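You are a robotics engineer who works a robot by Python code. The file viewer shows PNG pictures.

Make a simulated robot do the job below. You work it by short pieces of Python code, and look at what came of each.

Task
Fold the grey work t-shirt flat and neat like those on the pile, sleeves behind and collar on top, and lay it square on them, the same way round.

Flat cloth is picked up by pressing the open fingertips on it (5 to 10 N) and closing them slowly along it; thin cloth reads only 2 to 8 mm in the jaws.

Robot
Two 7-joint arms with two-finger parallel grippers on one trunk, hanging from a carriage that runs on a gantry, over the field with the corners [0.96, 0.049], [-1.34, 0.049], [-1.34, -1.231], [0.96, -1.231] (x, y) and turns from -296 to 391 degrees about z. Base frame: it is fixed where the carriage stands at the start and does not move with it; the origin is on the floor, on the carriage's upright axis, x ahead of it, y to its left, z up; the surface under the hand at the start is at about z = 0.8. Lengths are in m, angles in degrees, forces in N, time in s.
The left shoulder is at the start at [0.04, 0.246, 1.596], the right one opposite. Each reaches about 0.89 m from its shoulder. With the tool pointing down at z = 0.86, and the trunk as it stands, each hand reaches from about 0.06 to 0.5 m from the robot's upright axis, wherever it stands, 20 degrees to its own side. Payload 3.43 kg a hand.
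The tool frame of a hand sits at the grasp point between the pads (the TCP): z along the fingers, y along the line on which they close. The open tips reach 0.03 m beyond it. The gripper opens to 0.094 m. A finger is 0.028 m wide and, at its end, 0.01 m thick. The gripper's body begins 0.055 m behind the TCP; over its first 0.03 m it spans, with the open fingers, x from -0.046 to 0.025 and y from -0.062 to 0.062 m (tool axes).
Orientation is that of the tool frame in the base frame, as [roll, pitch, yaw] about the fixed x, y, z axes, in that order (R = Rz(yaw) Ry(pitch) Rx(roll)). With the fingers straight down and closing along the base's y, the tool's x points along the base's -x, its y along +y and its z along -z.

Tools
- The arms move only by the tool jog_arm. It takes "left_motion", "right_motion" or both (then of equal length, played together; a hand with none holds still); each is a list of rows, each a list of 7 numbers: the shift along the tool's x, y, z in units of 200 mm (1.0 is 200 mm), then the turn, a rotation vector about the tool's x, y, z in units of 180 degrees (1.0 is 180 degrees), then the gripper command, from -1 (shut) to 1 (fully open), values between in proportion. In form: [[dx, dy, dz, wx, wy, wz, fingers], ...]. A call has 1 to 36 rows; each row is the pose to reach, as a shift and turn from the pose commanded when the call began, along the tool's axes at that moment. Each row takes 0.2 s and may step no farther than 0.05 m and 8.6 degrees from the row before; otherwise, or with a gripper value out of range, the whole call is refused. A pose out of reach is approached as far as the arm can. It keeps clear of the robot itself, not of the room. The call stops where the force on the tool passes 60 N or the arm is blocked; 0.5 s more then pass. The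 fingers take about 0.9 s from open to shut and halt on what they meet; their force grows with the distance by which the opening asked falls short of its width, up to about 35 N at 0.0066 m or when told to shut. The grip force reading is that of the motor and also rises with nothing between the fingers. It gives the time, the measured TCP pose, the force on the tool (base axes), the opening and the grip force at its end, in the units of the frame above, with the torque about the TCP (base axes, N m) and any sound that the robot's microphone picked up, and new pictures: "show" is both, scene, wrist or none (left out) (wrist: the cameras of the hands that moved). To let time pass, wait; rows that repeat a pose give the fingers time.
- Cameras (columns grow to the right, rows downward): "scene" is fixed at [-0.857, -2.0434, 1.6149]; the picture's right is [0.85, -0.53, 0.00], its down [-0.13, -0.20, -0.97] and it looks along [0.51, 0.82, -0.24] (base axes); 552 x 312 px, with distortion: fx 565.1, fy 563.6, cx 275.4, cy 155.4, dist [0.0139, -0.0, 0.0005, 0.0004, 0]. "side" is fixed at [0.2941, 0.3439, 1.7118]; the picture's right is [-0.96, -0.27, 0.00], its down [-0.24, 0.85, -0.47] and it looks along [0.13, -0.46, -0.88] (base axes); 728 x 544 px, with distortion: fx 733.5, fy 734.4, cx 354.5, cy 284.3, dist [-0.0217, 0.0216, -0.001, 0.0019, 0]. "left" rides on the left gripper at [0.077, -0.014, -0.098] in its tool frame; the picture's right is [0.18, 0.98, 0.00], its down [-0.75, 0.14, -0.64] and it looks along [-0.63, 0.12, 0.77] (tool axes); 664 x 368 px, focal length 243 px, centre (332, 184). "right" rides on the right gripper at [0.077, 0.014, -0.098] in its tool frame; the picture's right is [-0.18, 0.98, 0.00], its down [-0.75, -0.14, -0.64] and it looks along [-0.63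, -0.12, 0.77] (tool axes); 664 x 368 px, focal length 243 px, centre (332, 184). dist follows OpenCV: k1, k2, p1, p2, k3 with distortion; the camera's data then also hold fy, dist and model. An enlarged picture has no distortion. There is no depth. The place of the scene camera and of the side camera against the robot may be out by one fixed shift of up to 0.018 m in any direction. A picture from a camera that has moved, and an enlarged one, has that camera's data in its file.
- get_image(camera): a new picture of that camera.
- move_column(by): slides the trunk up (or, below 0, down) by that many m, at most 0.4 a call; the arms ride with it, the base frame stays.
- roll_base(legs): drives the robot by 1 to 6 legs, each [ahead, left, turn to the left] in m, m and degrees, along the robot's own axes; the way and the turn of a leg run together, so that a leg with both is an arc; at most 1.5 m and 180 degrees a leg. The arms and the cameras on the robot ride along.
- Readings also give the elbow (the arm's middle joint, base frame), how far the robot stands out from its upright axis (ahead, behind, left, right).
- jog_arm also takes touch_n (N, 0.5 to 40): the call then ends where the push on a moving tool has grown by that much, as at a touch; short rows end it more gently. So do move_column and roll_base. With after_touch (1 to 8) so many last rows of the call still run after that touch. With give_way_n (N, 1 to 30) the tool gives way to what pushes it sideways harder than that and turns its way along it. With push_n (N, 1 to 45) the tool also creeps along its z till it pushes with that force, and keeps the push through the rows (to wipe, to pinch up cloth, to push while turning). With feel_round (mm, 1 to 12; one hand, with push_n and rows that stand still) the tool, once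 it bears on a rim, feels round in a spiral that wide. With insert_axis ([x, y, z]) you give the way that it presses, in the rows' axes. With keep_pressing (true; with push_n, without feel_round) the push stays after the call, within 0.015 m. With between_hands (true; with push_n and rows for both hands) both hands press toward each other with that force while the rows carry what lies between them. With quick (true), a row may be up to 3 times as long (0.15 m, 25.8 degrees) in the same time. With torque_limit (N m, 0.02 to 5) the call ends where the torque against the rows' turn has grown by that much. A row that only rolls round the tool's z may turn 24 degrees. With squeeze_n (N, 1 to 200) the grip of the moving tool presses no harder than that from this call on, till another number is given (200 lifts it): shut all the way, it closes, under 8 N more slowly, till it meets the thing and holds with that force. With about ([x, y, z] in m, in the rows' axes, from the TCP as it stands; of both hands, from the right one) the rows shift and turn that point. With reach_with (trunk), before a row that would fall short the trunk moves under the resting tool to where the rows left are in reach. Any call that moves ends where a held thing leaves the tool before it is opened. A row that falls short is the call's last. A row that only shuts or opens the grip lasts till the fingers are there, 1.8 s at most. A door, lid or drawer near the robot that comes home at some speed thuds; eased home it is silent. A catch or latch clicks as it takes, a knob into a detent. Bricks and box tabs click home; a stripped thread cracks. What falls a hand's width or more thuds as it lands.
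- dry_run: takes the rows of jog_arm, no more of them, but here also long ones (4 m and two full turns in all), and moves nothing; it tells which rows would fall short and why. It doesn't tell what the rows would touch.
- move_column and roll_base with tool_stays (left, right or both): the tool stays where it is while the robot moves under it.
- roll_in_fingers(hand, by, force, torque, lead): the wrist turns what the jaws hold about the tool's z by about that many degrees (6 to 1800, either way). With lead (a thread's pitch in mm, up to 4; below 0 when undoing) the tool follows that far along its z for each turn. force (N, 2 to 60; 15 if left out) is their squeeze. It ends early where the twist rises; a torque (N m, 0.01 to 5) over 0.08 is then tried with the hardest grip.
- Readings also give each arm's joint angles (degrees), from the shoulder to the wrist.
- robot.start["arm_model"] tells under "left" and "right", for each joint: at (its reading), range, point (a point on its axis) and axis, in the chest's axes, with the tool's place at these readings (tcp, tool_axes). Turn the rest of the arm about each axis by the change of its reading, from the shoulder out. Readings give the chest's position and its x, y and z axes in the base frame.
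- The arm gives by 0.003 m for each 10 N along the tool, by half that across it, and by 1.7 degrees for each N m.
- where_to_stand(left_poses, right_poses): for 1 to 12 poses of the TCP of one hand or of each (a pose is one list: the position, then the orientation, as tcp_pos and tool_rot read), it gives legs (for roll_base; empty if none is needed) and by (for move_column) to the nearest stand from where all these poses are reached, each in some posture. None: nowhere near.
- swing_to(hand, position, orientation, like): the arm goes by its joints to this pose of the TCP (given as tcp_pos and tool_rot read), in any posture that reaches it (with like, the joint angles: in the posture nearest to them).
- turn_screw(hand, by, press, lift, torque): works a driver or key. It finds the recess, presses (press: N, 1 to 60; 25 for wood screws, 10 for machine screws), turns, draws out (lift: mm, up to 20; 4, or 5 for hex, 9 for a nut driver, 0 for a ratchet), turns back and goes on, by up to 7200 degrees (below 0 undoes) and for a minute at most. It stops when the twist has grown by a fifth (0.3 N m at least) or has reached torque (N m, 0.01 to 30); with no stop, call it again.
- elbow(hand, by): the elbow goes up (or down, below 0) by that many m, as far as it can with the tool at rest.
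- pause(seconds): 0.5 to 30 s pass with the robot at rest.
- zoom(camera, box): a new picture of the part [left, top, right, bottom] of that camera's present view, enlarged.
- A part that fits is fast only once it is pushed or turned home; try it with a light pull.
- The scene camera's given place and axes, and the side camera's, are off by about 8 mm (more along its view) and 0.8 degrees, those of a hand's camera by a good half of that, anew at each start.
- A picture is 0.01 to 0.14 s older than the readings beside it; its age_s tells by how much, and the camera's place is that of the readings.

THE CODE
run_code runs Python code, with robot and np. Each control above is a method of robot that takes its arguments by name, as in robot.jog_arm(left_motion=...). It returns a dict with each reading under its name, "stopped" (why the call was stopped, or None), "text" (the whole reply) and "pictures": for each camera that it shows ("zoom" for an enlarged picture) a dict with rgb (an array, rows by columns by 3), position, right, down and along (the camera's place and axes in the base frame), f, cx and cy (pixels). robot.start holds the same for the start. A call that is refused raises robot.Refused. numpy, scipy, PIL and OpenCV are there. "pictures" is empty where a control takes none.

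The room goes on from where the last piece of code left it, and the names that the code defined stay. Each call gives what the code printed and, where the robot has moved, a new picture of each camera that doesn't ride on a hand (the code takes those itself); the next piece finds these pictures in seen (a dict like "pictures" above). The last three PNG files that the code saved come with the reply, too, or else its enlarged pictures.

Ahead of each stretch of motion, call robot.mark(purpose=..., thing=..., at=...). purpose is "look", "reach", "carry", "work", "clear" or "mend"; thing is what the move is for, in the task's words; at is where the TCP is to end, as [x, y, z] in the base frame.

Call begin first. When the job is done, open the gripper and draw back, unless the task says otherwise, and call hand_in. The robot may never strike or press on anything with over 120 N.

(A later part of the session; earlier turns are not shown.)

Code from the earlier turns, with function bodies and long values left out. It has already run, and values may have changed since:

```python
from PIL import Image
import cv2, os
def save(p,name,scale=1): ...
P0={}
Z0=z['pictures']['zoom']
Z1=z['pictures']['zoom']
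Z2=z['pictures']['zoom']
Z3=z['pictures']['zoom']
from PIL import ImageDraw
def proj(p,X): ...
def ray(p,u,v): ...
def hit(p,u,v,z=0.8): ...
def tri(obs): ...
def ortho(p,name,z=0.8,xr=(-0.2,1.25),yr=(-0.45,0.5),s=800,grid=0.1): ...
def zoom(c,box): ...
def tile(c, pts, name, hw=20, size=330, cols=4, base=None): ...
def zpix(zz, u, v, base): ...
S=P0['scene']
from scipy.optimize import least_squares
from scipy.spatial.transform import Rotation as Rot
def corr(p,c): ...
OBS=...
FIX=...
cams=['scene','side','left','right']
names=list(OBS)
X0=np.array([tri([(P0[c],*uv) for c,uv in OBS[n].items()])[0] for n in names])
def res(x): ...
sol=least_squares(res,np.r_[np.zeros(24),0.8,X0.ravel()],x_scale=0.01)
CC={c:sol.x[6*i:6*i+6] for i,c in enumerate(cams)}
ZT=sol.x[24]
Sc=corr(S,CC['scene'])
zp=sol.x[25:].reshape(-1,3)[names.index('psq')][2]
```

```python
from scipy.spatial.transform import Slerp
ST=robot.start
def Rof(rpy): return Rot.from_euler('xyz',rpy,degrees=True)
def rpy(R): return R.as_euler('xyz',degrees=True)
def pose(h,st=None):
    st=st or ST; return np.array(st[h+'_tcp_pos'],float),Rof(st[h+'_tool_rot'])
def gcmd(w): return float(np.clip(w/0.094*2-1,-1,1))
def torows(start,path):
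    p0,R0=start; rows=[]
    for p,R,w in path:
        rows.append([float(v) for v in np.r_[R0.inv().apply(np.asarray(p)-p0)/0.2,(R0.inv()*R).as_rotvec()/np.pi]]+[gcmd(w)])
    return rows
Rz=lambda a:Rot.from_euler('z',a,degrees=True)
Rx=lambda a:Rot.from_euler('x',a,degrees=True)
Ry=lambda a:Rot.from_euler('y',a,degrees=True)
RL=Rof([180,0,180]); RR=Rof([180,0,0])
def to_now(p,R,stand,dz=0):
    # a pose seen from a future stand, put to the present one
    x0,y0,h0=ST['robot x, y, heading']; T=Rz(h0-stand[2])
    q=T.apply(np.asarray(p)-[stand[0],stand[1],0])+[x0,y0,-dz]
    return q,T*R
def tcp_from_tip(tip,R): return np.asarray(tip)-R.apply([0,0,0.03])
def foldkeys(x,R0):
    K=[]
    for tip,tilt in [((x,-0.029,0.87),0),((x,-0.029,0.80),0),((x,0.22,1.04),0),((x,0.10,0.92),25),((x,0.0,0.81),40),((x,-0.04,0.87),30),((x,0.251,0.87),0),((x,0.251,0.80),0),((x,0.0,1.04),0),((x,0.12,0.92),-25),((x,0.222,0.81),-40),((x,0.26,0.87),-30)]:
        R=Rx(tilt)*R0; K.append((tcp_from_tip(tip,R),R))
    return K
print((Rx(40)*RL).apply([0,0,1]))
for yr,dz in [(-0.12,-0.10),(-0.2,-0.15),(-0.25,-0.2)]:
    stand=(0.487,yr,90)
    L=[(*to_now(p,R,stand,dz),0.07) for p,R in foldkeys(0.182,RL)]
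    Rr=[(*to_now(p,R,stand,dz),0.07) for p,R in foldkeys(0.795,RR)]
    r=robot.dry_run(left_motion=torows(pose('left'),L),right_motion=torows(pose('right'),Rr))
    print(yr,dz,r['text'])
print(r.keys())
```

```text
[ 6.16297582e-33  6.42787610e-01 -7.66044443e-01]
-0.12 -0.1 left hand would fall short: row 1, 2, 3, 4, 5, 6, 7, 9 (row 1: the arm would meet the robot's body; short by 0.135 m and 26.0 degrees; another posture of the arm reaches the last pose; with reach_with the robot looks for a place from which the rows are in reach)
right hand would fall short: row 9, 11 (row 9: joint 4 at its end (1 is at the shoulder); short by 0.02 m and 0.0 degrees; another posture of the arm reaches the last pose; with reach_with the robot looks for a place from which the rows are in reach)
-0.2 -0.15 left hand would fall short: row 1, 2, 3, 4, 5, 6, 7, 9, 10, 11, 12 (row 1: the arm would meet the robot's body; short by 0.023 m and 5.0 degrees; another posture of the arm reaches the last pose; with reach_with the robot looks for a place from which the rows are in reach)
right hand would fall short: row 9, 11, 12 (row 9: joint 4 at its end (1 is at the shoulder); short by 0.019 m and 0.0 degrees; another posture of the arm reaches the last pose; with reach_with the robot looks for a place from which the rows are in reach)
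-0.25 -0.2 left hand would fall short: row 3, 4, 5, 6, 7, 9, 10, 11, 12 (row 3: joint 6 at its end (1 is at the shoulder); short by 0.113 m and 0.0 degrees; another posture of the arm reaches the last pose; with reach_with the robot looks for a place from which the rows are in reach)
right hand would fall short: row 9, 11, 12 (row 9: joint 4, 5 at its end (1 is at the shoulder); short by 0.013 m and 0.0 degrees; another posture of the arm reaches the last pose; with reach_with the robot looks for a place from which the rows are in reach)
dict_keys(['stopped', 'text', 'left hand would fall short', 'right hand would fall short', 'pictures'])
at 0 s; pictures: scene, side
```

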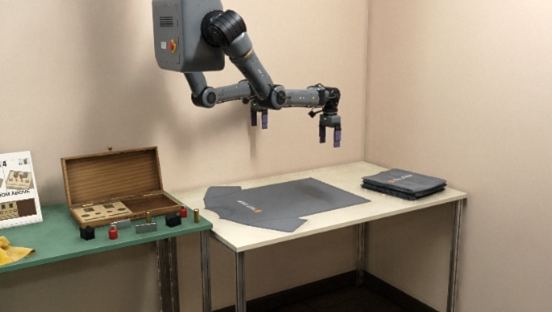

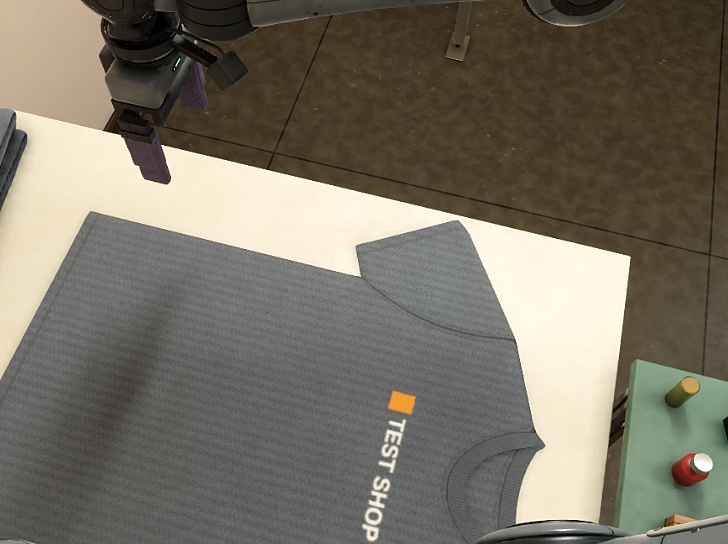

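```python
AM=robot.start['arm_model']
def rod(a,t):
    K=np.array([[0,-a[2],a[1]],[a[2],0,-a[0]],[-a[1],a[0],0]]); return np.eye(3)+np.sin(t)*K+(1-np.cos(t))*K@K
def fk(h,q,full=False):
    m=AM[h]; R=np.eye(3); t=np.zeros(3); pts=[];axs=[]
    for i in range(7):
        a=np.array(m['axis'][i]);a=a/np.linalg.norm(a); p=np.array(m['point'][i])
        pts.append(R@p+t); axs.append(R@a)
        Ri=rod(a,np.radians(q[i]-m['at'][i])); t=t+R@(p-Ri@p); R=R@Ri
    P=R@np.array(m['tcp'])+t; M=R@np.array(m['tool_axes']).T
    return (P,M,np.array(pts),np.array(axs)) if full else (P,M)
def ik(h,p,R,q0,it=40,k=0.0):
    rg=np.array(AM[h]['range']); q=np.array(q0,float); mid=rg.mean(1); half=(rg[:,1]-rg[:,0])/2
    M_=R.as_matrix()
    for n in range(it):
        P,M,pts,axs=fk(h,q,True)
        e=np.r_[p-P,0.3*Rot.from_matrix(M_@M.T).as_rotvec()]
        J=np.vstack([np.cross(axs,P-pts).T,0.3*axs.T])
        Jp=J.T@np.linalg.inv(J@J.T+1e-4*np.eye(6))
        dq=Jp@e
        if k and n<it-6:
            u=(q-mid)/half; dq+=(np.eye(7)-Jp@J)@(-k*u**5)
        m=np.abs(dq).max()
        if m>0.3: dq*=0.3/m
        q=np.clip(q+np.degrees(dq),rg[:,0],rg[:,1])
        if not k and np.linalg.norm(e)<1e-4: break
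    return q,np.linalg.norm(e)
def chest(p,R,stand,zc):
    T=Rz(-stand[2]); return T.apply(np.asarray(p)-[stand[0],stand[1],zc]),T*R
np.set_printoptions(suppress=True,linewidth=170,precision=4)
for yr,zc in [(-0.10,1.596),(-0.15,1.53),(-0.22,1.50),(-0.3,1.45)]:
    print(yr,zc)
    q=AM['left']['at']
    for p,R in foldkeys(0.182,RL):
        q,e=ik('left',*chest(p,R,(0.487,yr,90),zc),q,k=0.3)
        print('  ',p.round(2),q.round(0),round(e,3),fk('left',q,True)[2][3].round(2))
```

```text
-0.1 1.596
   [ 0.18 -0.03  0.9 ] [-47.  18.  -4.  97. -14. -47. -63.] 0.0 [-0.17  0.35 -0.24]
   [ 0.18 -0.03  0.83] [-33.  28. -24.  79. -10. -37. -48.] 0.0 [-0.1   0.39 -0.27]
   [0.18 0.22 1.07] [-15.  -9.  21. 111. -31. -95. -82.] 0.0 [-0.02  0.2  -0.33]
   [0.18 0.09 0.95] [-46.  20.  -6. 103.  -1. -31. -68.] 0.0 [-0.17  0.36 -0.25]
   [ 0.18 -0.02  0.83] [-37.  20. -28.  63.  24.  13. -59.] 0.0 [-0.13  0.35 -0.27]
   [ 0.18 -0.06  0.9 ] [-31.  44. -65.  85.  43. -16. -38.] 0.0 [-0.08  0.46 -0.23]
   [0.18 0.25 0.9 ] [ 11.  34. -42.  68. -46. -42. -12.] 0.0 [ 0.12  0.42 -0.28]
   [0.18 0.25 0.83] [ 16.  25. -47.  46. -35. -33. -24.] 0.0 [ 0.15  0.37 -0.3 ]
   [ 0.18 -0.    1.07] [-14.  76. -58. 131. -29. -51.  16.] 0.0 [ 0.03  0.57 -0.11]
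   [0.18 0.13 0.95] [ 38.  43. -91.  78. -66. -15.  31.] 0.0 [ 0.2   0.46 -0.21]
   [0.18 0.24 0.83] [  41.    3. -147.    6.   -2.   74.   82.] 0.237 [ 0.24  0.25 -0.27]
   [0.18 0.28 0.9 ] [  48.    4. -147.   16.  -37.   55.   49.] 0.086 [ 0.28  0.25 -0.24]
-0.15 1.53
   [ 0.18 -0.03  0.9 ] [-47.  15.   5. 110. -28. -60. -58.] 0.0 [-0.18  0.33 -0.25]
   [ 0.18 -0.03  0.83] [-36.  30. -16.  94. -20. -48. -43.] 0.0 [-0.11  0.41 -0.26]
   [0.18 0.22 1.07] [  -8.   -4.   13.  115.   -8. -106.  -96.] 0.0 [ 0.02  0.23 -0.34]
   [0.18 0.09 0.95] [-45.  14.   3. 115. -11. -44. -70.] 0.0 [-0.17  0.33 -0.26]
   [ 0.18 -0.02  0.83] [-45.  25. -22.  85.  20.  -0. -63.] 0.0 [-0.16  0.38 -0.24]
   [ 0.18 -0.06  0.9 ] [-29.  55. -68. 103.  45. -27. -40.] 0.0 [-0.05  0.51 -0.2 ]
   [0.18 0.25 0.9 ] [ 22.  38. -48.  73. -60. -40.   4.] 0.0 [ 0.16  0.44 -0.25]
   [0.18 0.25 0.83] [ 23.  31. -52.  56. -47. -35.  -9.] 0.0 [ 0.17  0.4  -0.27]
   [ 0.18 -0.    1.07] [  4.  78. -57. 139. -60. -46.  43.] 0.0 [ 0.06  0.57 -0.09]
   [0.18 0.13 0.95] [  55.   45. -103.   85.  -69.   -6.   40.] 0.0 [ 0.25  0.46 -0.16]
   [0.18 0.24 0.83] [  52.    9. -147.   19.   -2.   74.   83.] 0.228 [ 0.29  0.28 -0.23]
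   [0.18 0.28 0.9 ] [  58.    5. -147.   22.  -51.   54.   38.] 0.045 [ 0.31  0.26 -0.2 ]
-0.22 1.5
   [ 0.18 -0.03  0.9 ] [-36.   7.  13. 110. -45. -71. -53.] 0.0 [-0.13  0.3  -0.29]
   [ 0.18 -0.03  0.83] [-30.  26.  -8.  96. -34. -56. -40.] 0.0 [-0.09  0.39 -0.28]
   [0.18 0.22 1.07] [   4.   -2.   11.  106.   -7. -110.  -94.] 0.0 [ 0.1   0.24 -0.34]
   [0.18 0.09 0.95] [-34.  16.   4. 115. -19. -53. -63.] 0.0 [-0.12  0.34 -0.29]
   [ 0.18 -0.02  0.83] [-40.  30. -24.  93.  19. -11. -61.] 0.0 [-0.13  0.4  -0.25]
   [ 0.18 -0.06  0.9 ] [-25.  59. -62. 110.  36. -34. -39.] 0.0 [-0.03  0.52 -0.18]
   [0.18 0.25 0.9 ] [ 32.  33. -47.  62. -66. -40.   1.] 0.0 [ 0.22  0.41 -0.24]
   [0.18 0.25 0.83] [ 32.  26. -50.  44. -52. -35. -13.] 0.0 [ 0.23  0.37 -0.26]
   [ 0.18 -0.    1.07] [ 42.  75. -80. 137. -72. -34.  55.] 0.0 [ 0.12  0.56 -0.08]
   [0.18 0.13 0.95] [  65.   39. -110.   77.  -71.    4.   39.] 0.0 [ 0.29  0.44 -0.13]
   [0.18 0.24 0.83] [  51.    3. -147.    2.   -1.   87.   84.] 0.235 [ 0.29  0.25 -0.23]
   [0.18 0.28 0.9 ] [  61.    4. -147.   13.  -16.   78.   70.] 0.211 [ 0.32  0.25 -0.19]
-0.3 1.45
   [ 0.18 -0.03  0.9 ] [-24.  -9.  21. 114. -29. -89. -84.] 0.0 [-0.07  0.21 -0.32]
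   [ 0.18 -0.03  0.83] [-22.   7.  11.  99. -43. -74. -56.] 0.0 [-0.06  0.29 -0.32]
   [0.18 0.22 1.07] [  19.    1.    9.   95.   -5. -114.  -94.] 0.0 [ 0.18  0.26 -0.31]
   [0.18 0.09 0.95] [-20.  10.  11. 114. -37. -66. -57.] 0.0 [-0.04  0.31 -0.32]
   [ 0.18 -0.02  0.83] [-36.  32. -20. 102.  13. -23. -60.] 0.0 [-0.11  0.42 -0.26]
   [ 0.18 -0.06  0.9 ] [-26.  62. -46. 119.  20. -43. -34.] 0.0 [-0.02  0.53 -0.17]
   [0.18 0.25 0.9 ] [ 41.  23. -34.  45. -70. -49. -11.] 0.0 [ 0.27  0.37 -0.22]
   [0.18 0.25 0.83] [ 39.  16. -25.  29. -48. -51. -37.] 0.0 [ 0.27  0.33 -0.24]
   [ 0.18 -0.    1.07] [ 69.  70. -92. 132. -79. -20.  60.] 0.0 [ 0.18  0.55 -0.05]
   [0.18 0.13 0.95] [  76.   31. -117.   66.  -74.   17.   35.] 0.0 [ 0.33  0.4  -0.09]
   [0.18 0.24 0.83] [  65.    8. -147.   19.    0.   85.   85.] 0.244 [ 0.33  0.28 -0.17]
   [0.18 0.28 0.9 ] [  70.    9. -147.   19.   -0.   81.   84.] 0.235 [ 0.35  0.28 -0.14]
at 0 s; pictures: none, as the robot has not moved
```

```python
def keys1(x,R0,tl=35):
    K=[]
    for tip,tilt in [((x,-0.029,0.90),0),((x,-0.029,0.80),0),((x,0.10,0.93),0),((x,0.23,1.06),0),((x,0.10,0.91),tl*0.7),((x,0.0,0.81),tl),((x,-0.04,0.87),tl*0.7)]:
        R=Rx(tilt)*R0; K.append((tcp_from_tip(tip,R),R))
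    return K
def keys2(x,R0,tl=35):
    K=[]
    for tip,tilt in [((x,0.251,0.88),0),((x,0.251,0.80),0),((x,0.12,0.93),0),((x,-0.01,1.06),0),((x,0.12,0.91),-tl*0.7),((x,0.222,0.81),-tl),((x,0.25,0.87),-tl*0.7)]:
        R=Rx(tilt)*R0; K.append((tcp_from_tip(tip,R),R))
    return K
def dry(Lk,Rk,stand,dz,pre=None):
    L=[(*to_now(p,R,stand,dz),0.07) for p,R in Lk]; Rr=[(*to_now(p,R,stand,dz),0.07) for p,R in Rk]
    if pre: L=pre[0]+L; Rr=pre[1]+Rr
    r=robot.dry_run(left_motion=torows(pose('left'),L),right_motion=torows(pose('right'),Rr))
    return r['text'].replace('with reach_with the robot looks for a place from which the rows are in reach','').replace('(1 is at the shoulder)','')
for yr,dz in [(-0.25,0),(-0.3,0),(-0.35,0),(-0.3,-0.05),(-0.35,-0.05)]:
    print('fold1',yr,dz,dry(keys1(0.182,RL),keys1(0.795,RR),(0.487,yr,90),dz))
for yr,dz in [(0,0),(-0.05,0),(-0.1,0),(-0.05,-0.05),(-0.1,-0.05),(-0.15,-0.08),(-0.2,-0.12)]:
    print('fold2',yr,dz,dry(keys2(0.182,RL),keys2(0.795,RR),(0.487,yr,90),dz))
```

```text
fold1 -0.25 0 every row is in reach
fold1 -0.3 0 every row is in reach
fold1 -0.35 0 every row is in reach
fold1 -0.3 -0.05 every row is in reach
fold1 -0.35 -0.05 every row is in reach
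fold2 0 0 every row is in reach
fold2 -0.05 0 left hand would fall short: row 6 (row 6: the arm is stretched; short by 0.005 m and 0.0 degrees; another posture of the arm reaches the last pose; )
right hand would fall short: row 6 (row 6: the arm is stretched; short by 0.005 m and 0.0 degrees; another posture of the arm reaches the last pose; )
fold2 -0.1 0 left hand would fall short: row 6 (row 6: the arm is stretched; short by 0.03 m and 2.0 degrees; another posture of the arm reaches the last pose; )
right hand would fall short: row 6 (row 6: the arm is stretched; short by 0.03 m and 2.0 degrees; another posture of the arm reaches the last pose; )
fold2 -0.05 -0.05 every row is in reach
fold2 -0.1 -0.05 left hand would fall short: row 6 (row 6: the arm can't take that pose from this posture; short by 0.034 m and 2.0 degrees; another posture of the arm reaches the last pose; )
right hand would fall short: row 6 (row 6: joint 3 at its end ; short by 0.014 m and 1.0 degrees; another posture of the arm reaches the last pose; )
fold2 -0.15 -0.08 left hand would fall short: row 4 (row 4: joint 4 at its end ; short by 0.01 m and 0.0 degrees; another posture of the arm reaches the last pose; )
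right hand would fall short: row 4, 6 (row 4: joint 4 at its end ; short by 0.009 m and 0.0 degrees; another posture of the arm reaches the last pose; )
fold2 -0.2 -0.12 left hand would fall short: row 4, 5, 6 (row 4: joint 4 at its end ; short by 0.023 m and 0.0 degrees; another posture of the arm reaches the last pose; )
right hand would fall short: row 4, 5, 6 (row 4: joint 4 at its end ; short by 0.023 m and 0.0 degrees; another posture of the arm reaches the last pose; )
at 0 s; pictures: scene, side
```

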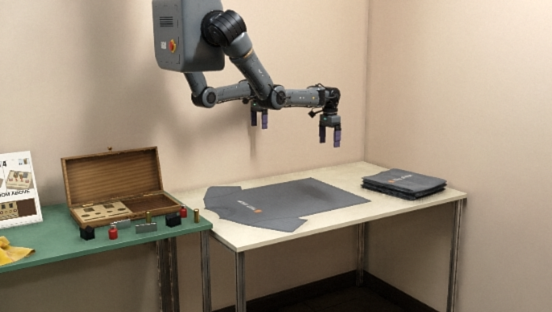

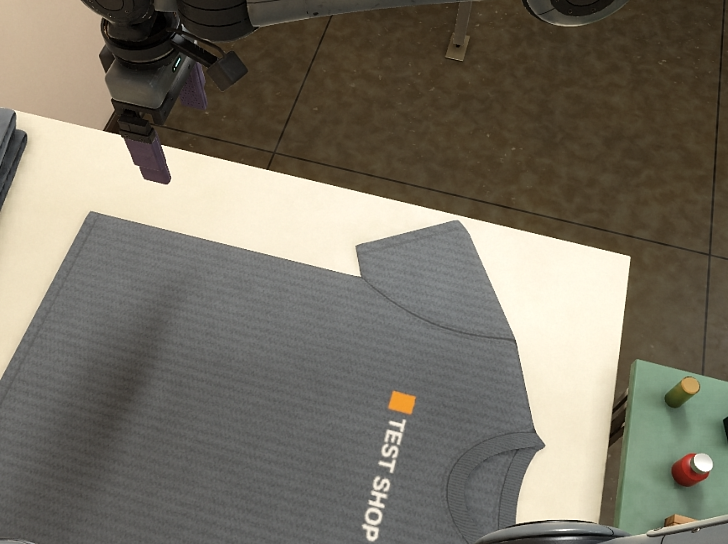

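```python
def twist(d,turn):
    t=np.radians(turn)
    if abs(t)<1e-6: return [float(d[0]),float(d[1]),0.0]
    V=np.array([[np.sin(t),-(1-np.cos(t))],[1-np.cos(t),np.sin(t)]])/t
    a=np.linalg.solve(V,d); return [float(a[0]),float(a[1]),float(turn)]
def show(r):
    global ST
    ST=r
    print('t',r['clock'],'stopped',r['stopped'],'base',r.get('robot x, y, heading'),'chest z',r['chest position'][2])
    for h in('left','right'):
        print(' ',h,r[h+'_tcp_pos'],r[h+'_tool_rot'],'F',r[h+'_force'],'open',r[h+'_opening'],'grip',r[h+'_finger_force'],'q',r[h+'_joint angles'])
robot.mark(purpose='reach',thing='grey work t-shirt',at=[0.18,-0.03,0.83])
r=robot.roll_base(legs=[[0.2,-0.29,0],twist([0.287,-0.01],90)])
print(r['text']); show(r)
```

```text
clock: 6.1
left_tcp_pos: [0.0977, 0.2388, 1.1283]
left_tool_rot: [-180.0, 0.0, -91.1]
left_force: [-0.6, -0.3, 0.8]
left_torque: [-0.02, -0.06, 0.19]
left_opening: 0.0941
left_finger_force: 0.1
left_joint angles: [20.2, 6.9, 14.6, 77.9, 7.7, -99.3, -23.7]
left_elbow: [0.2, -0.107, 1.291]
right_tcp_pos: [0.5936, 0.302, 1.1191]
right_tool_rot: [-180.0, 0.0, -91.1]
right_force: [0.7, -0.6, 0.8]
right_torque: [0.35, 0.28, -0.07]
right_opening: 0.0941
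right_finger_force: 0.0
right_joint angles: [34.2, -9.6, -13.9, 55.0, 10.1, -90.4, 6.7]
right_elbow: [0.678, -0.048, 1.338]
trunk travel left (down, up): [-0.749, 0.032]
robot x, y, heading: [0.4911, -0.2983, 88.8]
stands out: [0.65, 0.09, 0.46, 0.31]
chest position: [0.4911, -0.2973, 1.5956]
chest axes: [[0.019, 0.9998, 0.0], [-0.9998, 0.019, -0.0001], [-0.0001, 0.0, 1.0]]
cut short: leg 2
t 6.1 stopped None base [0.4911, -0.2983, 88.8] chest z 1.5956
  left [0.0977, 0.2388, 1.1283] [-180.0, 0.0, -91.1] F [-0.6, -0.3, 0.8] open 0.0941 grip 0.1 q [20.2, 6.9, 14.6, 77.9, 7.7, -99.3, -23.7]
  right [0.5936, 0.302, 1.1191] [-180.0, 0.0, -91.1] F [0.7, -0.6, 0.8] open 0.0941 grip 0.0 q [34.2, -9.6, -13.9, 55.0, 10.1, -90.4, 6.7]
at 6 s; pictures: scene, side
```

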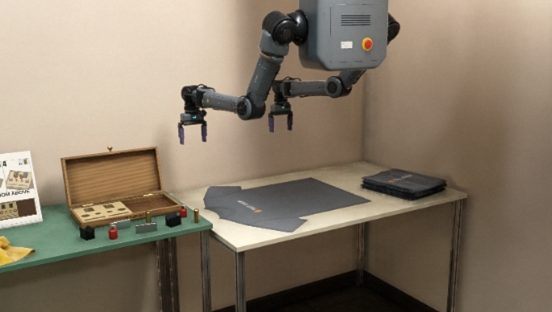

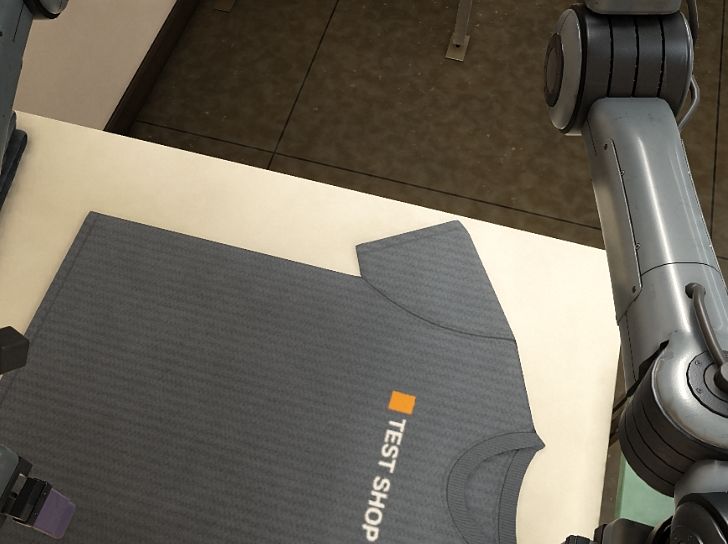

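```python
def pic(c): return robot.get_image(camera=c)['pictures'][c]
P1={c:pic(c) for c in('left','right')}
def ease(s): return s*s*(3-2*s)
def line(a,b,wa,wb,n,e=True):
    sl=Slerp([0,1],Rot.concatenate([a[1],b[1]])); out=[]
    for i in range(1,n+1):
        s=i/n; s=0.5*s+0.5*ease(s) if e else s
        out.append((a[0]+(b[0]-a[0])*s,sl(s),wa+(wb-wa)*s))
    return out
def jog(L=None,R=None,dryonly=False,sL=None,sR=None,**kw):
    a={}
    if L is not None: a['left_motion']=torows(sL or pose('left'),L)
    if R is not None: a['right_motion']=torows(sR or pose('right'),R)
    if dryonly: 
        t=robot.dry_run(**a)['text']; print(t); return t
    r=robot.jog_arm(**a,**kw); show(r)
    extra=[l for l in r['text'].split('\n') if not l.startswith(('clock','left_','right_','trunk','robot x','stands','chest'))]
    if extra: print('  >>',extra)
    return r
YF1=-0.029
tl=(np.array([0.182,YF1,0.875]),RL); tr=(np.array([0.795,YF1,0.875]),RR)
L=line(pose('left'),tl,0.094,0.07,15); R=line(pose('right'),tr,0.094,0.07,15)
t=jog(L,R,dryonly=True)
if 'every row' in t:
    robot.mark(purpose='reach',thing='grey work t-shirt',at=[0.182,YF1,0.83])
    jog(L,R)
    P2={c:pic(c) for c in('left','right')}
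    save(P2['left'],'l.png',1.6);save(P2['right'],'r.png',1.6)
    T=Image.new('RGB',(1328,368)); T.paste(Image.fromarray(P1['left']['rgb']),(0,0)); T.paste(Image.fromarray(P1['right']['rgb']),(664,0)); T.save('p1.png')
```

```text
every row is in reach
t 9.5 stopped None base [0.4912, -0.2983, 88.8] chest z 1.5953
  left [0.1816, -0.0295, 0.875] [180.0, -0.2, 179.9] F [-0.7, -2.0, 0.6] open 0.071 grip 0.0 q [-18.0, 10.6, 2.2, 78.4, -20.8, -58.8, -69.9]
  right [0.7948, -0.0285, 0.8746] [180.0, -0.1, 0.2] F [1.8, -0.1, 1.5] open 0.071 grip 0.1 q [-13.1, 20.6, -12.1, 76.3, -29.7, -54.8, -49.2]
  >> ["left joints allow a turn about the tool's z of: [220.0, -90.0]", "right joints allow a turn about the tool's z of: [130.0, -220.0]"]
at 9 s; pictures: scene, side, l.png, r.png, p1.png
```

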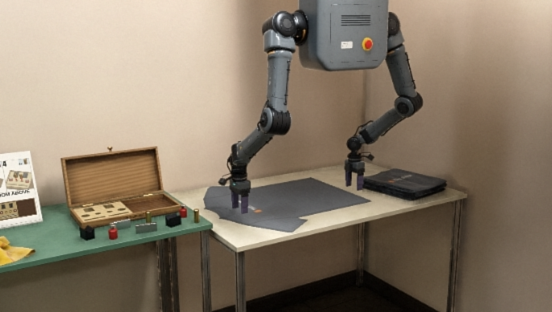

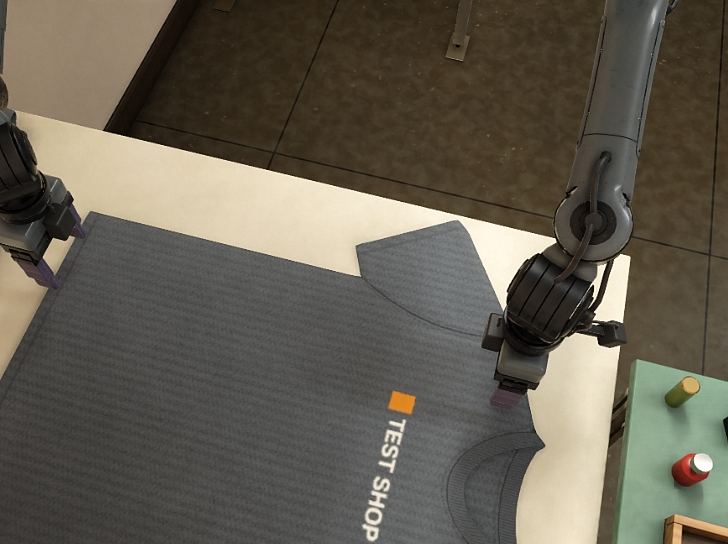

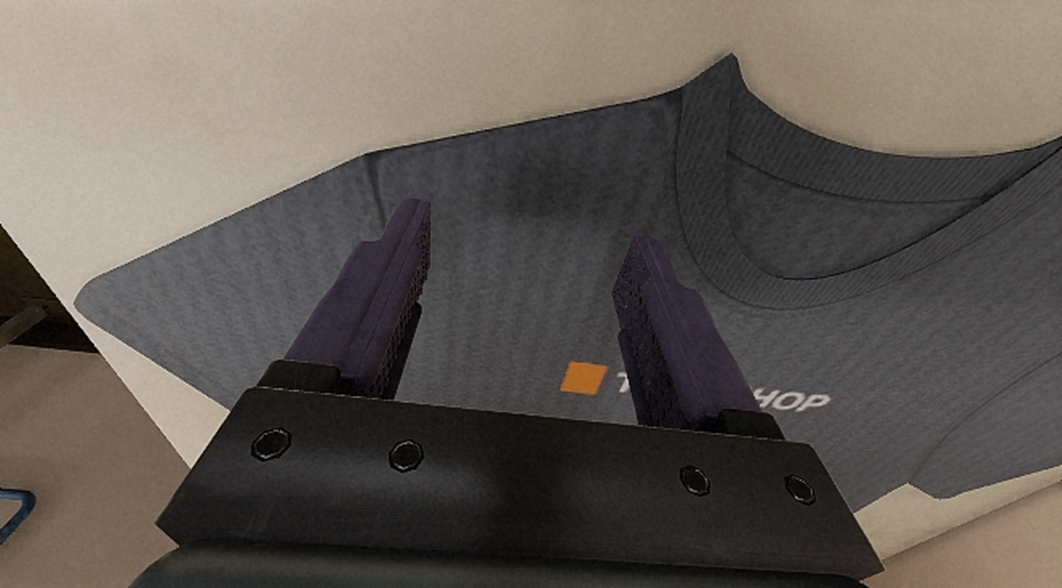

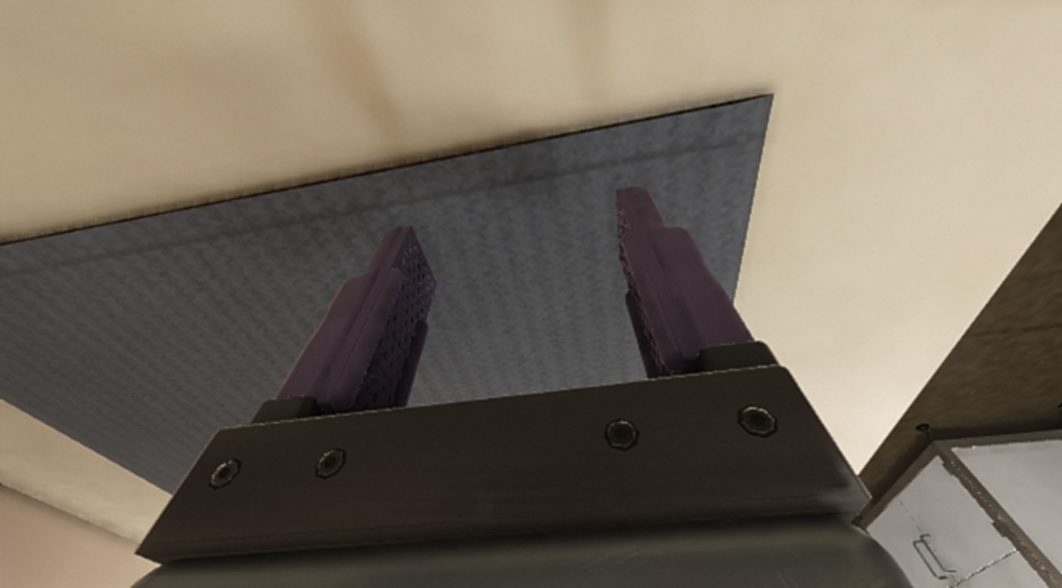

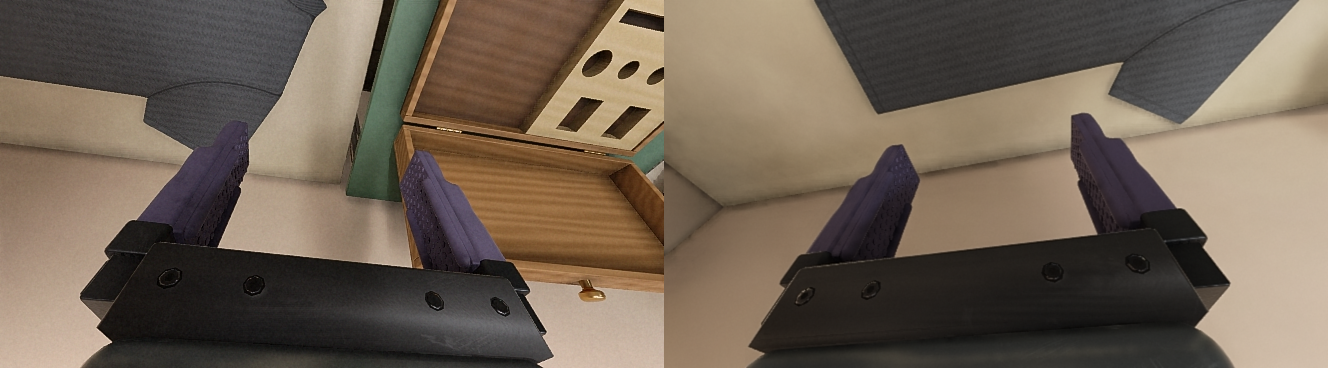

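```python
def cp(p,c): return corr(p,CC[c])
def side_by(files,name):
    ims=[Image.open(f) for f in files]; T=Image.new('RGB',(sum(i.width for i in ims),max(i.height for i in ims))); x=0
    for i in ims: T.paste(i,(x,0)); x+=i.width
    T.save(name)
os.makedirs('tmp',exist_ok=True)
ortho(cp(P2['left'],'left'),'tmp/a.png',z=0.803,xr=(0.08,0.38),yr=(-0.2,0.22),s=1800,grid=0.05)
ortho(cp(P2['right'],'right'),'tmp/b.png',z=0.803,xr=(0.6,0.9),yr=(-0.2,0.22),s=1800,grid=0.05)
side_by(['tmp/a.png','tmp/b.png'],'o1.png')
for n,p,c,uv in [('colN',P2['left'],'left',(733/1.6,53/1.6)),('sq',P2['left'],'left',(584/1.6,378/1.6)),('shN',P2['left'],'left',(365/1.6,154/1.6)),('hemN',P2['right'],'right',(773/1.6,94/1.6)),('hemF',P1['right'],'right',(877-664,113)),('apF',P1['right'],'right',(1122-664,63)),('slvF_in',P1['right'],'right',(1108-664,94)),('slvF_tip',P1['right'],'right',(1181-664,124)),('apF',P1['left'],'left',(147,97)),('shF',P1['left'],'left',(281,95)),('colF',P1['left'],'left',(327,6))]:
    print(n,hit(cp(p,c),*uv,0.803).round(4))
```

```text
colN [0.1115 0.0347 0.803 ]
sq [0.3061 0.0296 0.803 ]
shN [ 0.1741 -0.1037  0.803 ]
hemN [ 0.8158 -0.1318  0.803 ]
hemF [0.8169 0.3592 0.803 ]
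apF [0.4023 0.3629 0.803 ]
slvF_in [0.4196 0.4083 0.803 ]
slvF_tip [0.2842 0.4924 0.803 ]
apF [0.4006 0.3599 0.803 ]
shF [0.1718 0.3199 0.803 ]
colF [0.1115 0.1843 0.803 ]
at 9 s; pictures: a.png, b.png, o1.png
```

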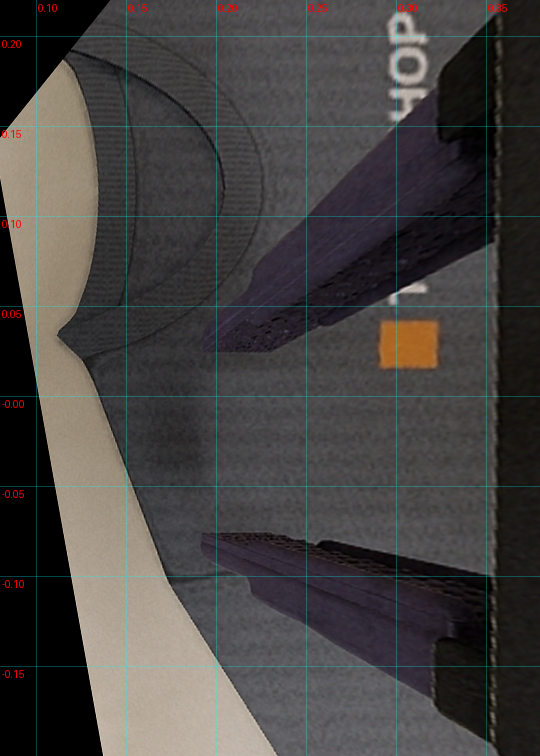

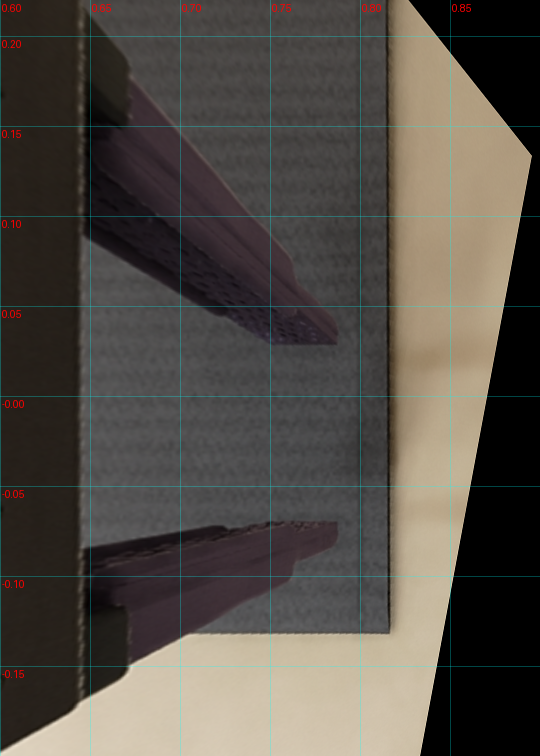

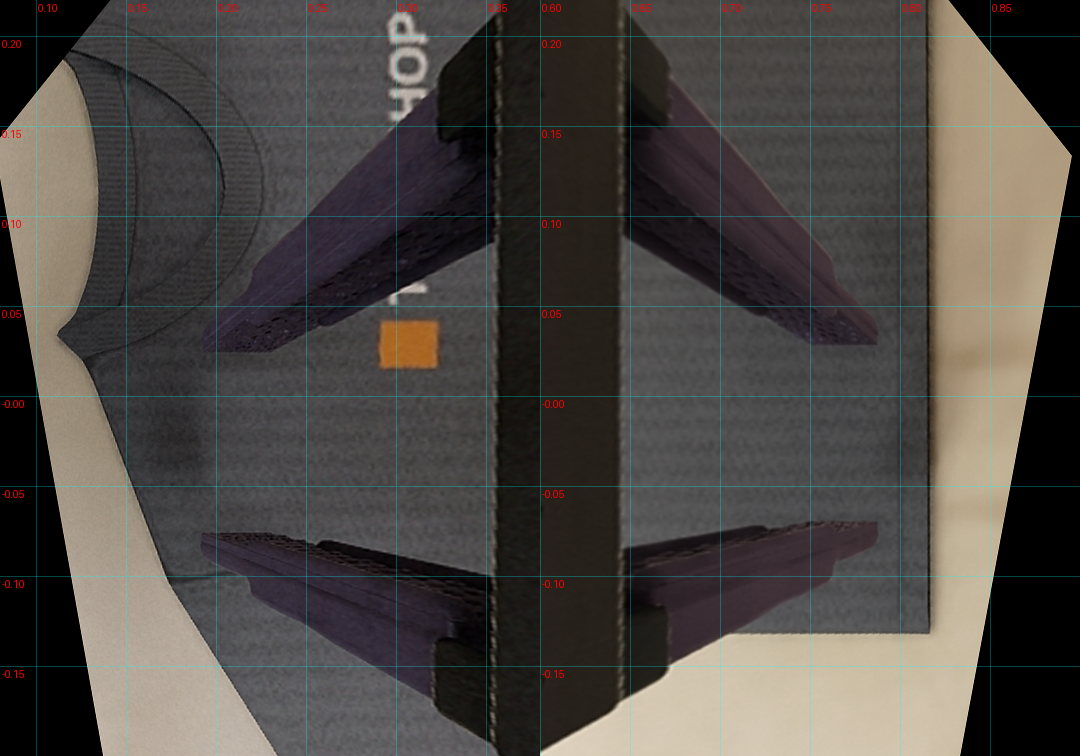

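```python
tl=(np.array([0.181,-0.028,0.838]),RL); tr=(np.array([0.795,-0.027,0.838]),RR)
jog(line(pose('left'),tl,0.07,0.07,4),line(pose('right'),tr,0.07,0.07,4))
def still(ws): return [[0,0,0,0,0,0,gcmd(w)] for w in ws]
r=robot.jog_arm(left_motion=still([0.07]*5),right_motion=still([0.07]*5),push_n=7); show(r); print(r['text'][-500:])
```

```text
t 10.6 stopped None base [0.4912, -0.2983, 88.8] chest z 1.5953
  left [0.1817, -0.027, 0.8385] [180.0, -0.1, 179.9] F [-0.3, -0.8, 0.6] open 0.071 grip 0.0 q [-13.4, 11.2, -1.1, 67.8, -17.6, -52.6, -71.2]
  right [0.7956, -0.0263, 0.8379] [179.9, -0.2, 0.1] F [0.5, -0.7, 1.5] open 0.071 grip 0.0 q [-8.5, 19.6, -16.3, 65.7, -24.7, -48.9, -52.3]
  >> ["left joints allow a turn about the tool's z of: [220.0, -90.0]", "right joints allow a turn about the tool's z of: [130.0, -220.0]"]
t 12.3 stopped None base [0.4912, -0.2983, 88.8] chest z 1.5953
  left [0.1813, -0.0275, 0.8332] [180.0, -0.1, -180.0] F [-0.1, -1.5, 4.3] open 0.0701 grip 0.0 q [-12.8, 11.2, -1.5, 66.2, -17.1, -51.6, -71.4]
  right [0.7952, -0.0271, 0.8336] [180.0, -0.1, 0.1] F [1.6, 0.8, 3.7] open 0.0701 grip 0.0 q [-8.1, 19.4, -16.8, 64.4, -24.1, -48.1, -52.6]
ger_force: 0.0
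right_joint angles: [-8.1, 19.4, -16.8, 64.4, -24.1, -48.1, -52.6]
right_elbow: [0.8421, -0.28, 1.272]
left joints allow a turn about the tool's z of: [220.0, -100.0]
right joints allow a turn about the tool's z of: [130.0, -220.0]
trunk travel left (down, up): [-0.749, 0.032]
robot x, y, heading: [0.4912, -0.2983, 88.8]
stands out: [0.33, 0.09, 0.42, 0.42]
chest position: [0.4912, -0.2972, 1.5953]
chest axes: [[0.0188, 0.9998, 0.0001], [-0.9998, 0.0188, 0.0], [0.0, -0.0001, 1.0]]
at 12 s; pictures: scene, side
```

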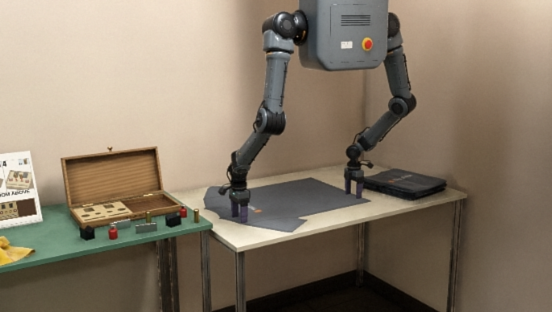

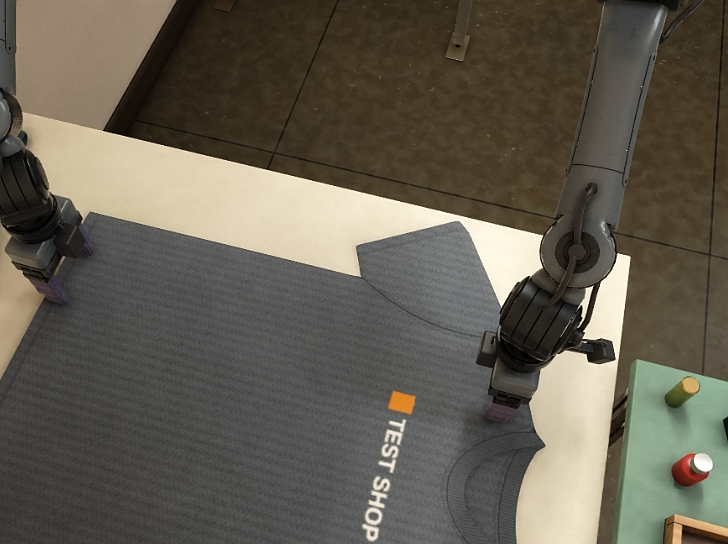

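```python
ws=[0.07]*3+list(np.linspace(0.07,0,13)[1:])+[0]
r=robot.jog_arm(left_motion=still(ws),right_motion=still(ws),push_n=8); show(r)
def hands(name='h.png',box=None):
    T=Image.new('RGB',(1062,1176)); Q={}
    for i,c in enumerate(('left','right')):
        Q[c]=pic(c); p=zoom(c,box) if box else Q[c]
        T.paste(Image.fromarray(p['rgb']).resize((1062,588),Image.LANCZOS),(0,588*i))
    T.save(name); return Q
Q=hands(box=[166,40,498,224])
```

```text
t 21.1 stopped None base [0.4912, -0.2983, 88.8] chest z 1.5953
  left [0.1818, -0.0261, 0.8324] [179.9, 0.4, -179.8] F [-0.5, -1.2, 9.5] open 0.0048 grip 34.6 q [-12.6, 11.2, -1.2, 65.7, -17.8, -51.2, -70.9]
  right [0.7953, -0.0252, 0.8327] [-179.6, 0.2, -0.1] F [1.1, 1.4, 8.4] open 0.0053 grip 34.7 q [-7.9, 19.5, -16.8, 64.0, -24.1, -47.4, -52.5]
at 21 s; pictures: scene, side, h.png
```

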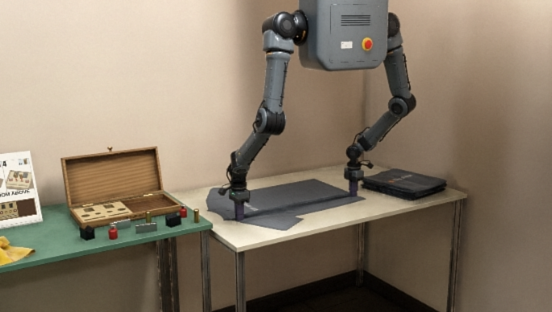

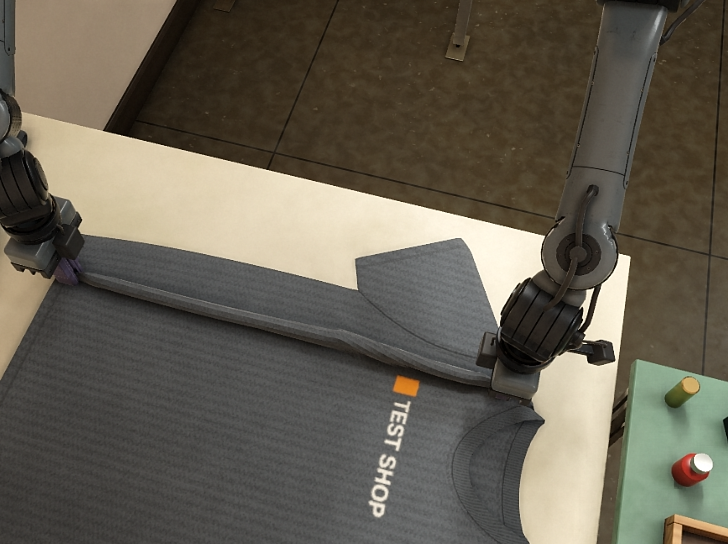

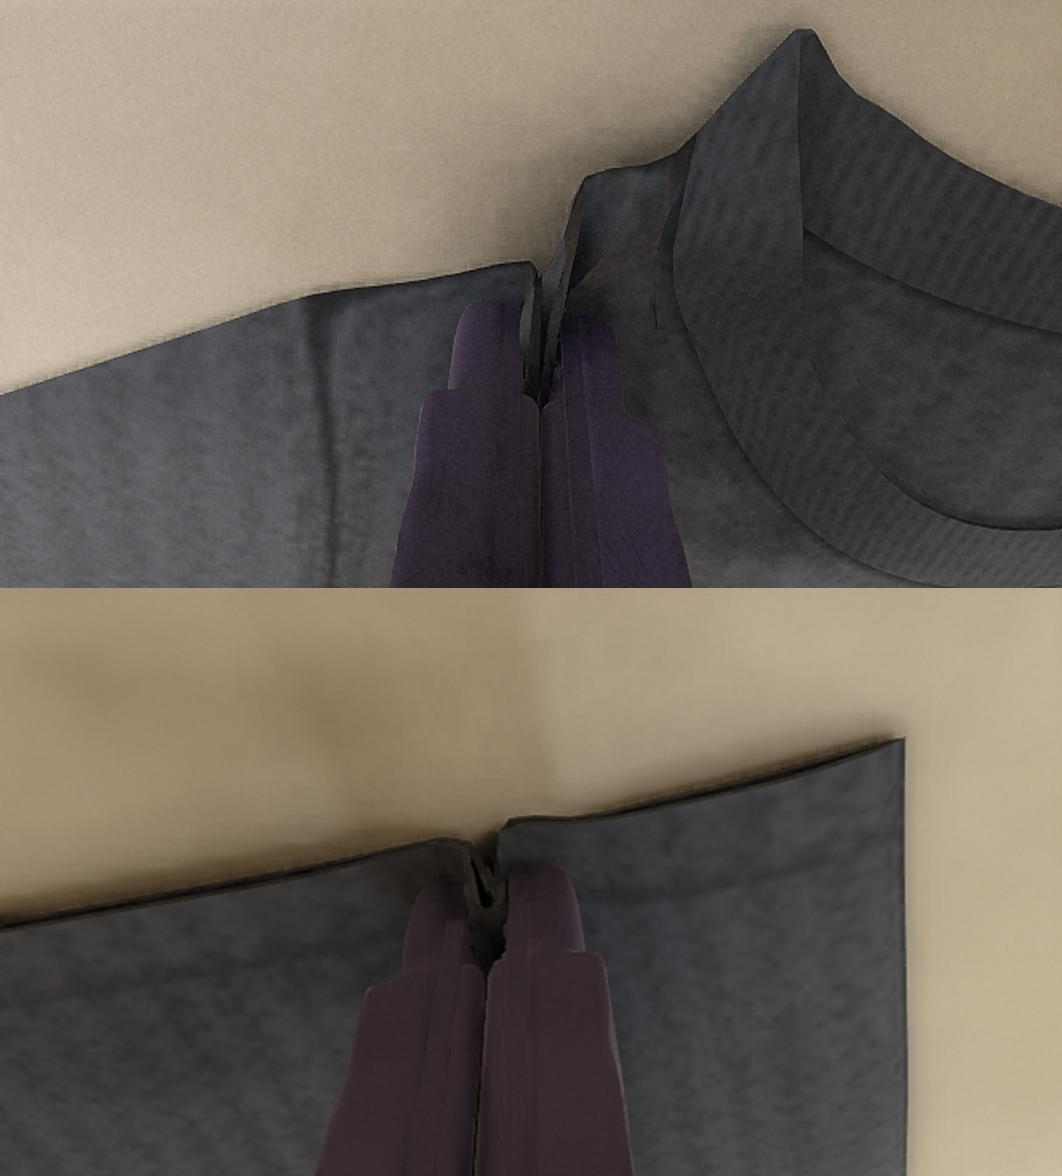

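```python
robot.mark(purpose='work',thing='grey work t-shirt',at=[0.179,0.19,1.068])
tl=(np.array([0.179,0.19,1.068]),RL); tr=(np.array([0.798,0.191,1.068]),RR)
def liftpath(a,b,n):
    out=[]
    for i in range(1,n+1):
        s=i/n; s=0.4*s+0.6*ease(s)
        p=a[0]+(b[0]-a[0])*s
        sy=max(0,(s-0.06)/0.94); p[:2]=a[0][:2]+(b[0][:2]-a[0][:2])*sy
        out.append((p,b[1],0))
    return out
jog(liftpath(pose('left'),tl,16),liftpath(pose('right'),tr,16))
Q=hands()
save(zoom('scene',[190,90,400,250]),'z.png',2)
```

```text
t 24.8 stopped None base [0.4912, -0.2983, 88.8] chest z 1.5954
  left [0.1802, 0.1889, 1.0655] [-179.9, -0.2, 179.7] F [-0.5, -0.8, -2.1] open 0.0048 grip 34.7 q [11.2, 1.6, 16.8, 81.5, -36.7, -93.3, -69.3]
  right [0.7983, 0.1902, 1.0638] [179.6, 0.1, -0.1] F [-1.0, 0.1, -1.0] open 0.0053 grip 34.4 q [16.9, 3.4, 15.9, 73.3, -61.0, -91.7, -46.2]
  >> ["left joints allow a turn about the tool's z of: [150.0, -340.0]", "right joints allow a turn about the tool's z of: [350.0, -150.0]"]
at 25 s; pictures: scene, side, h.png, z.png
```

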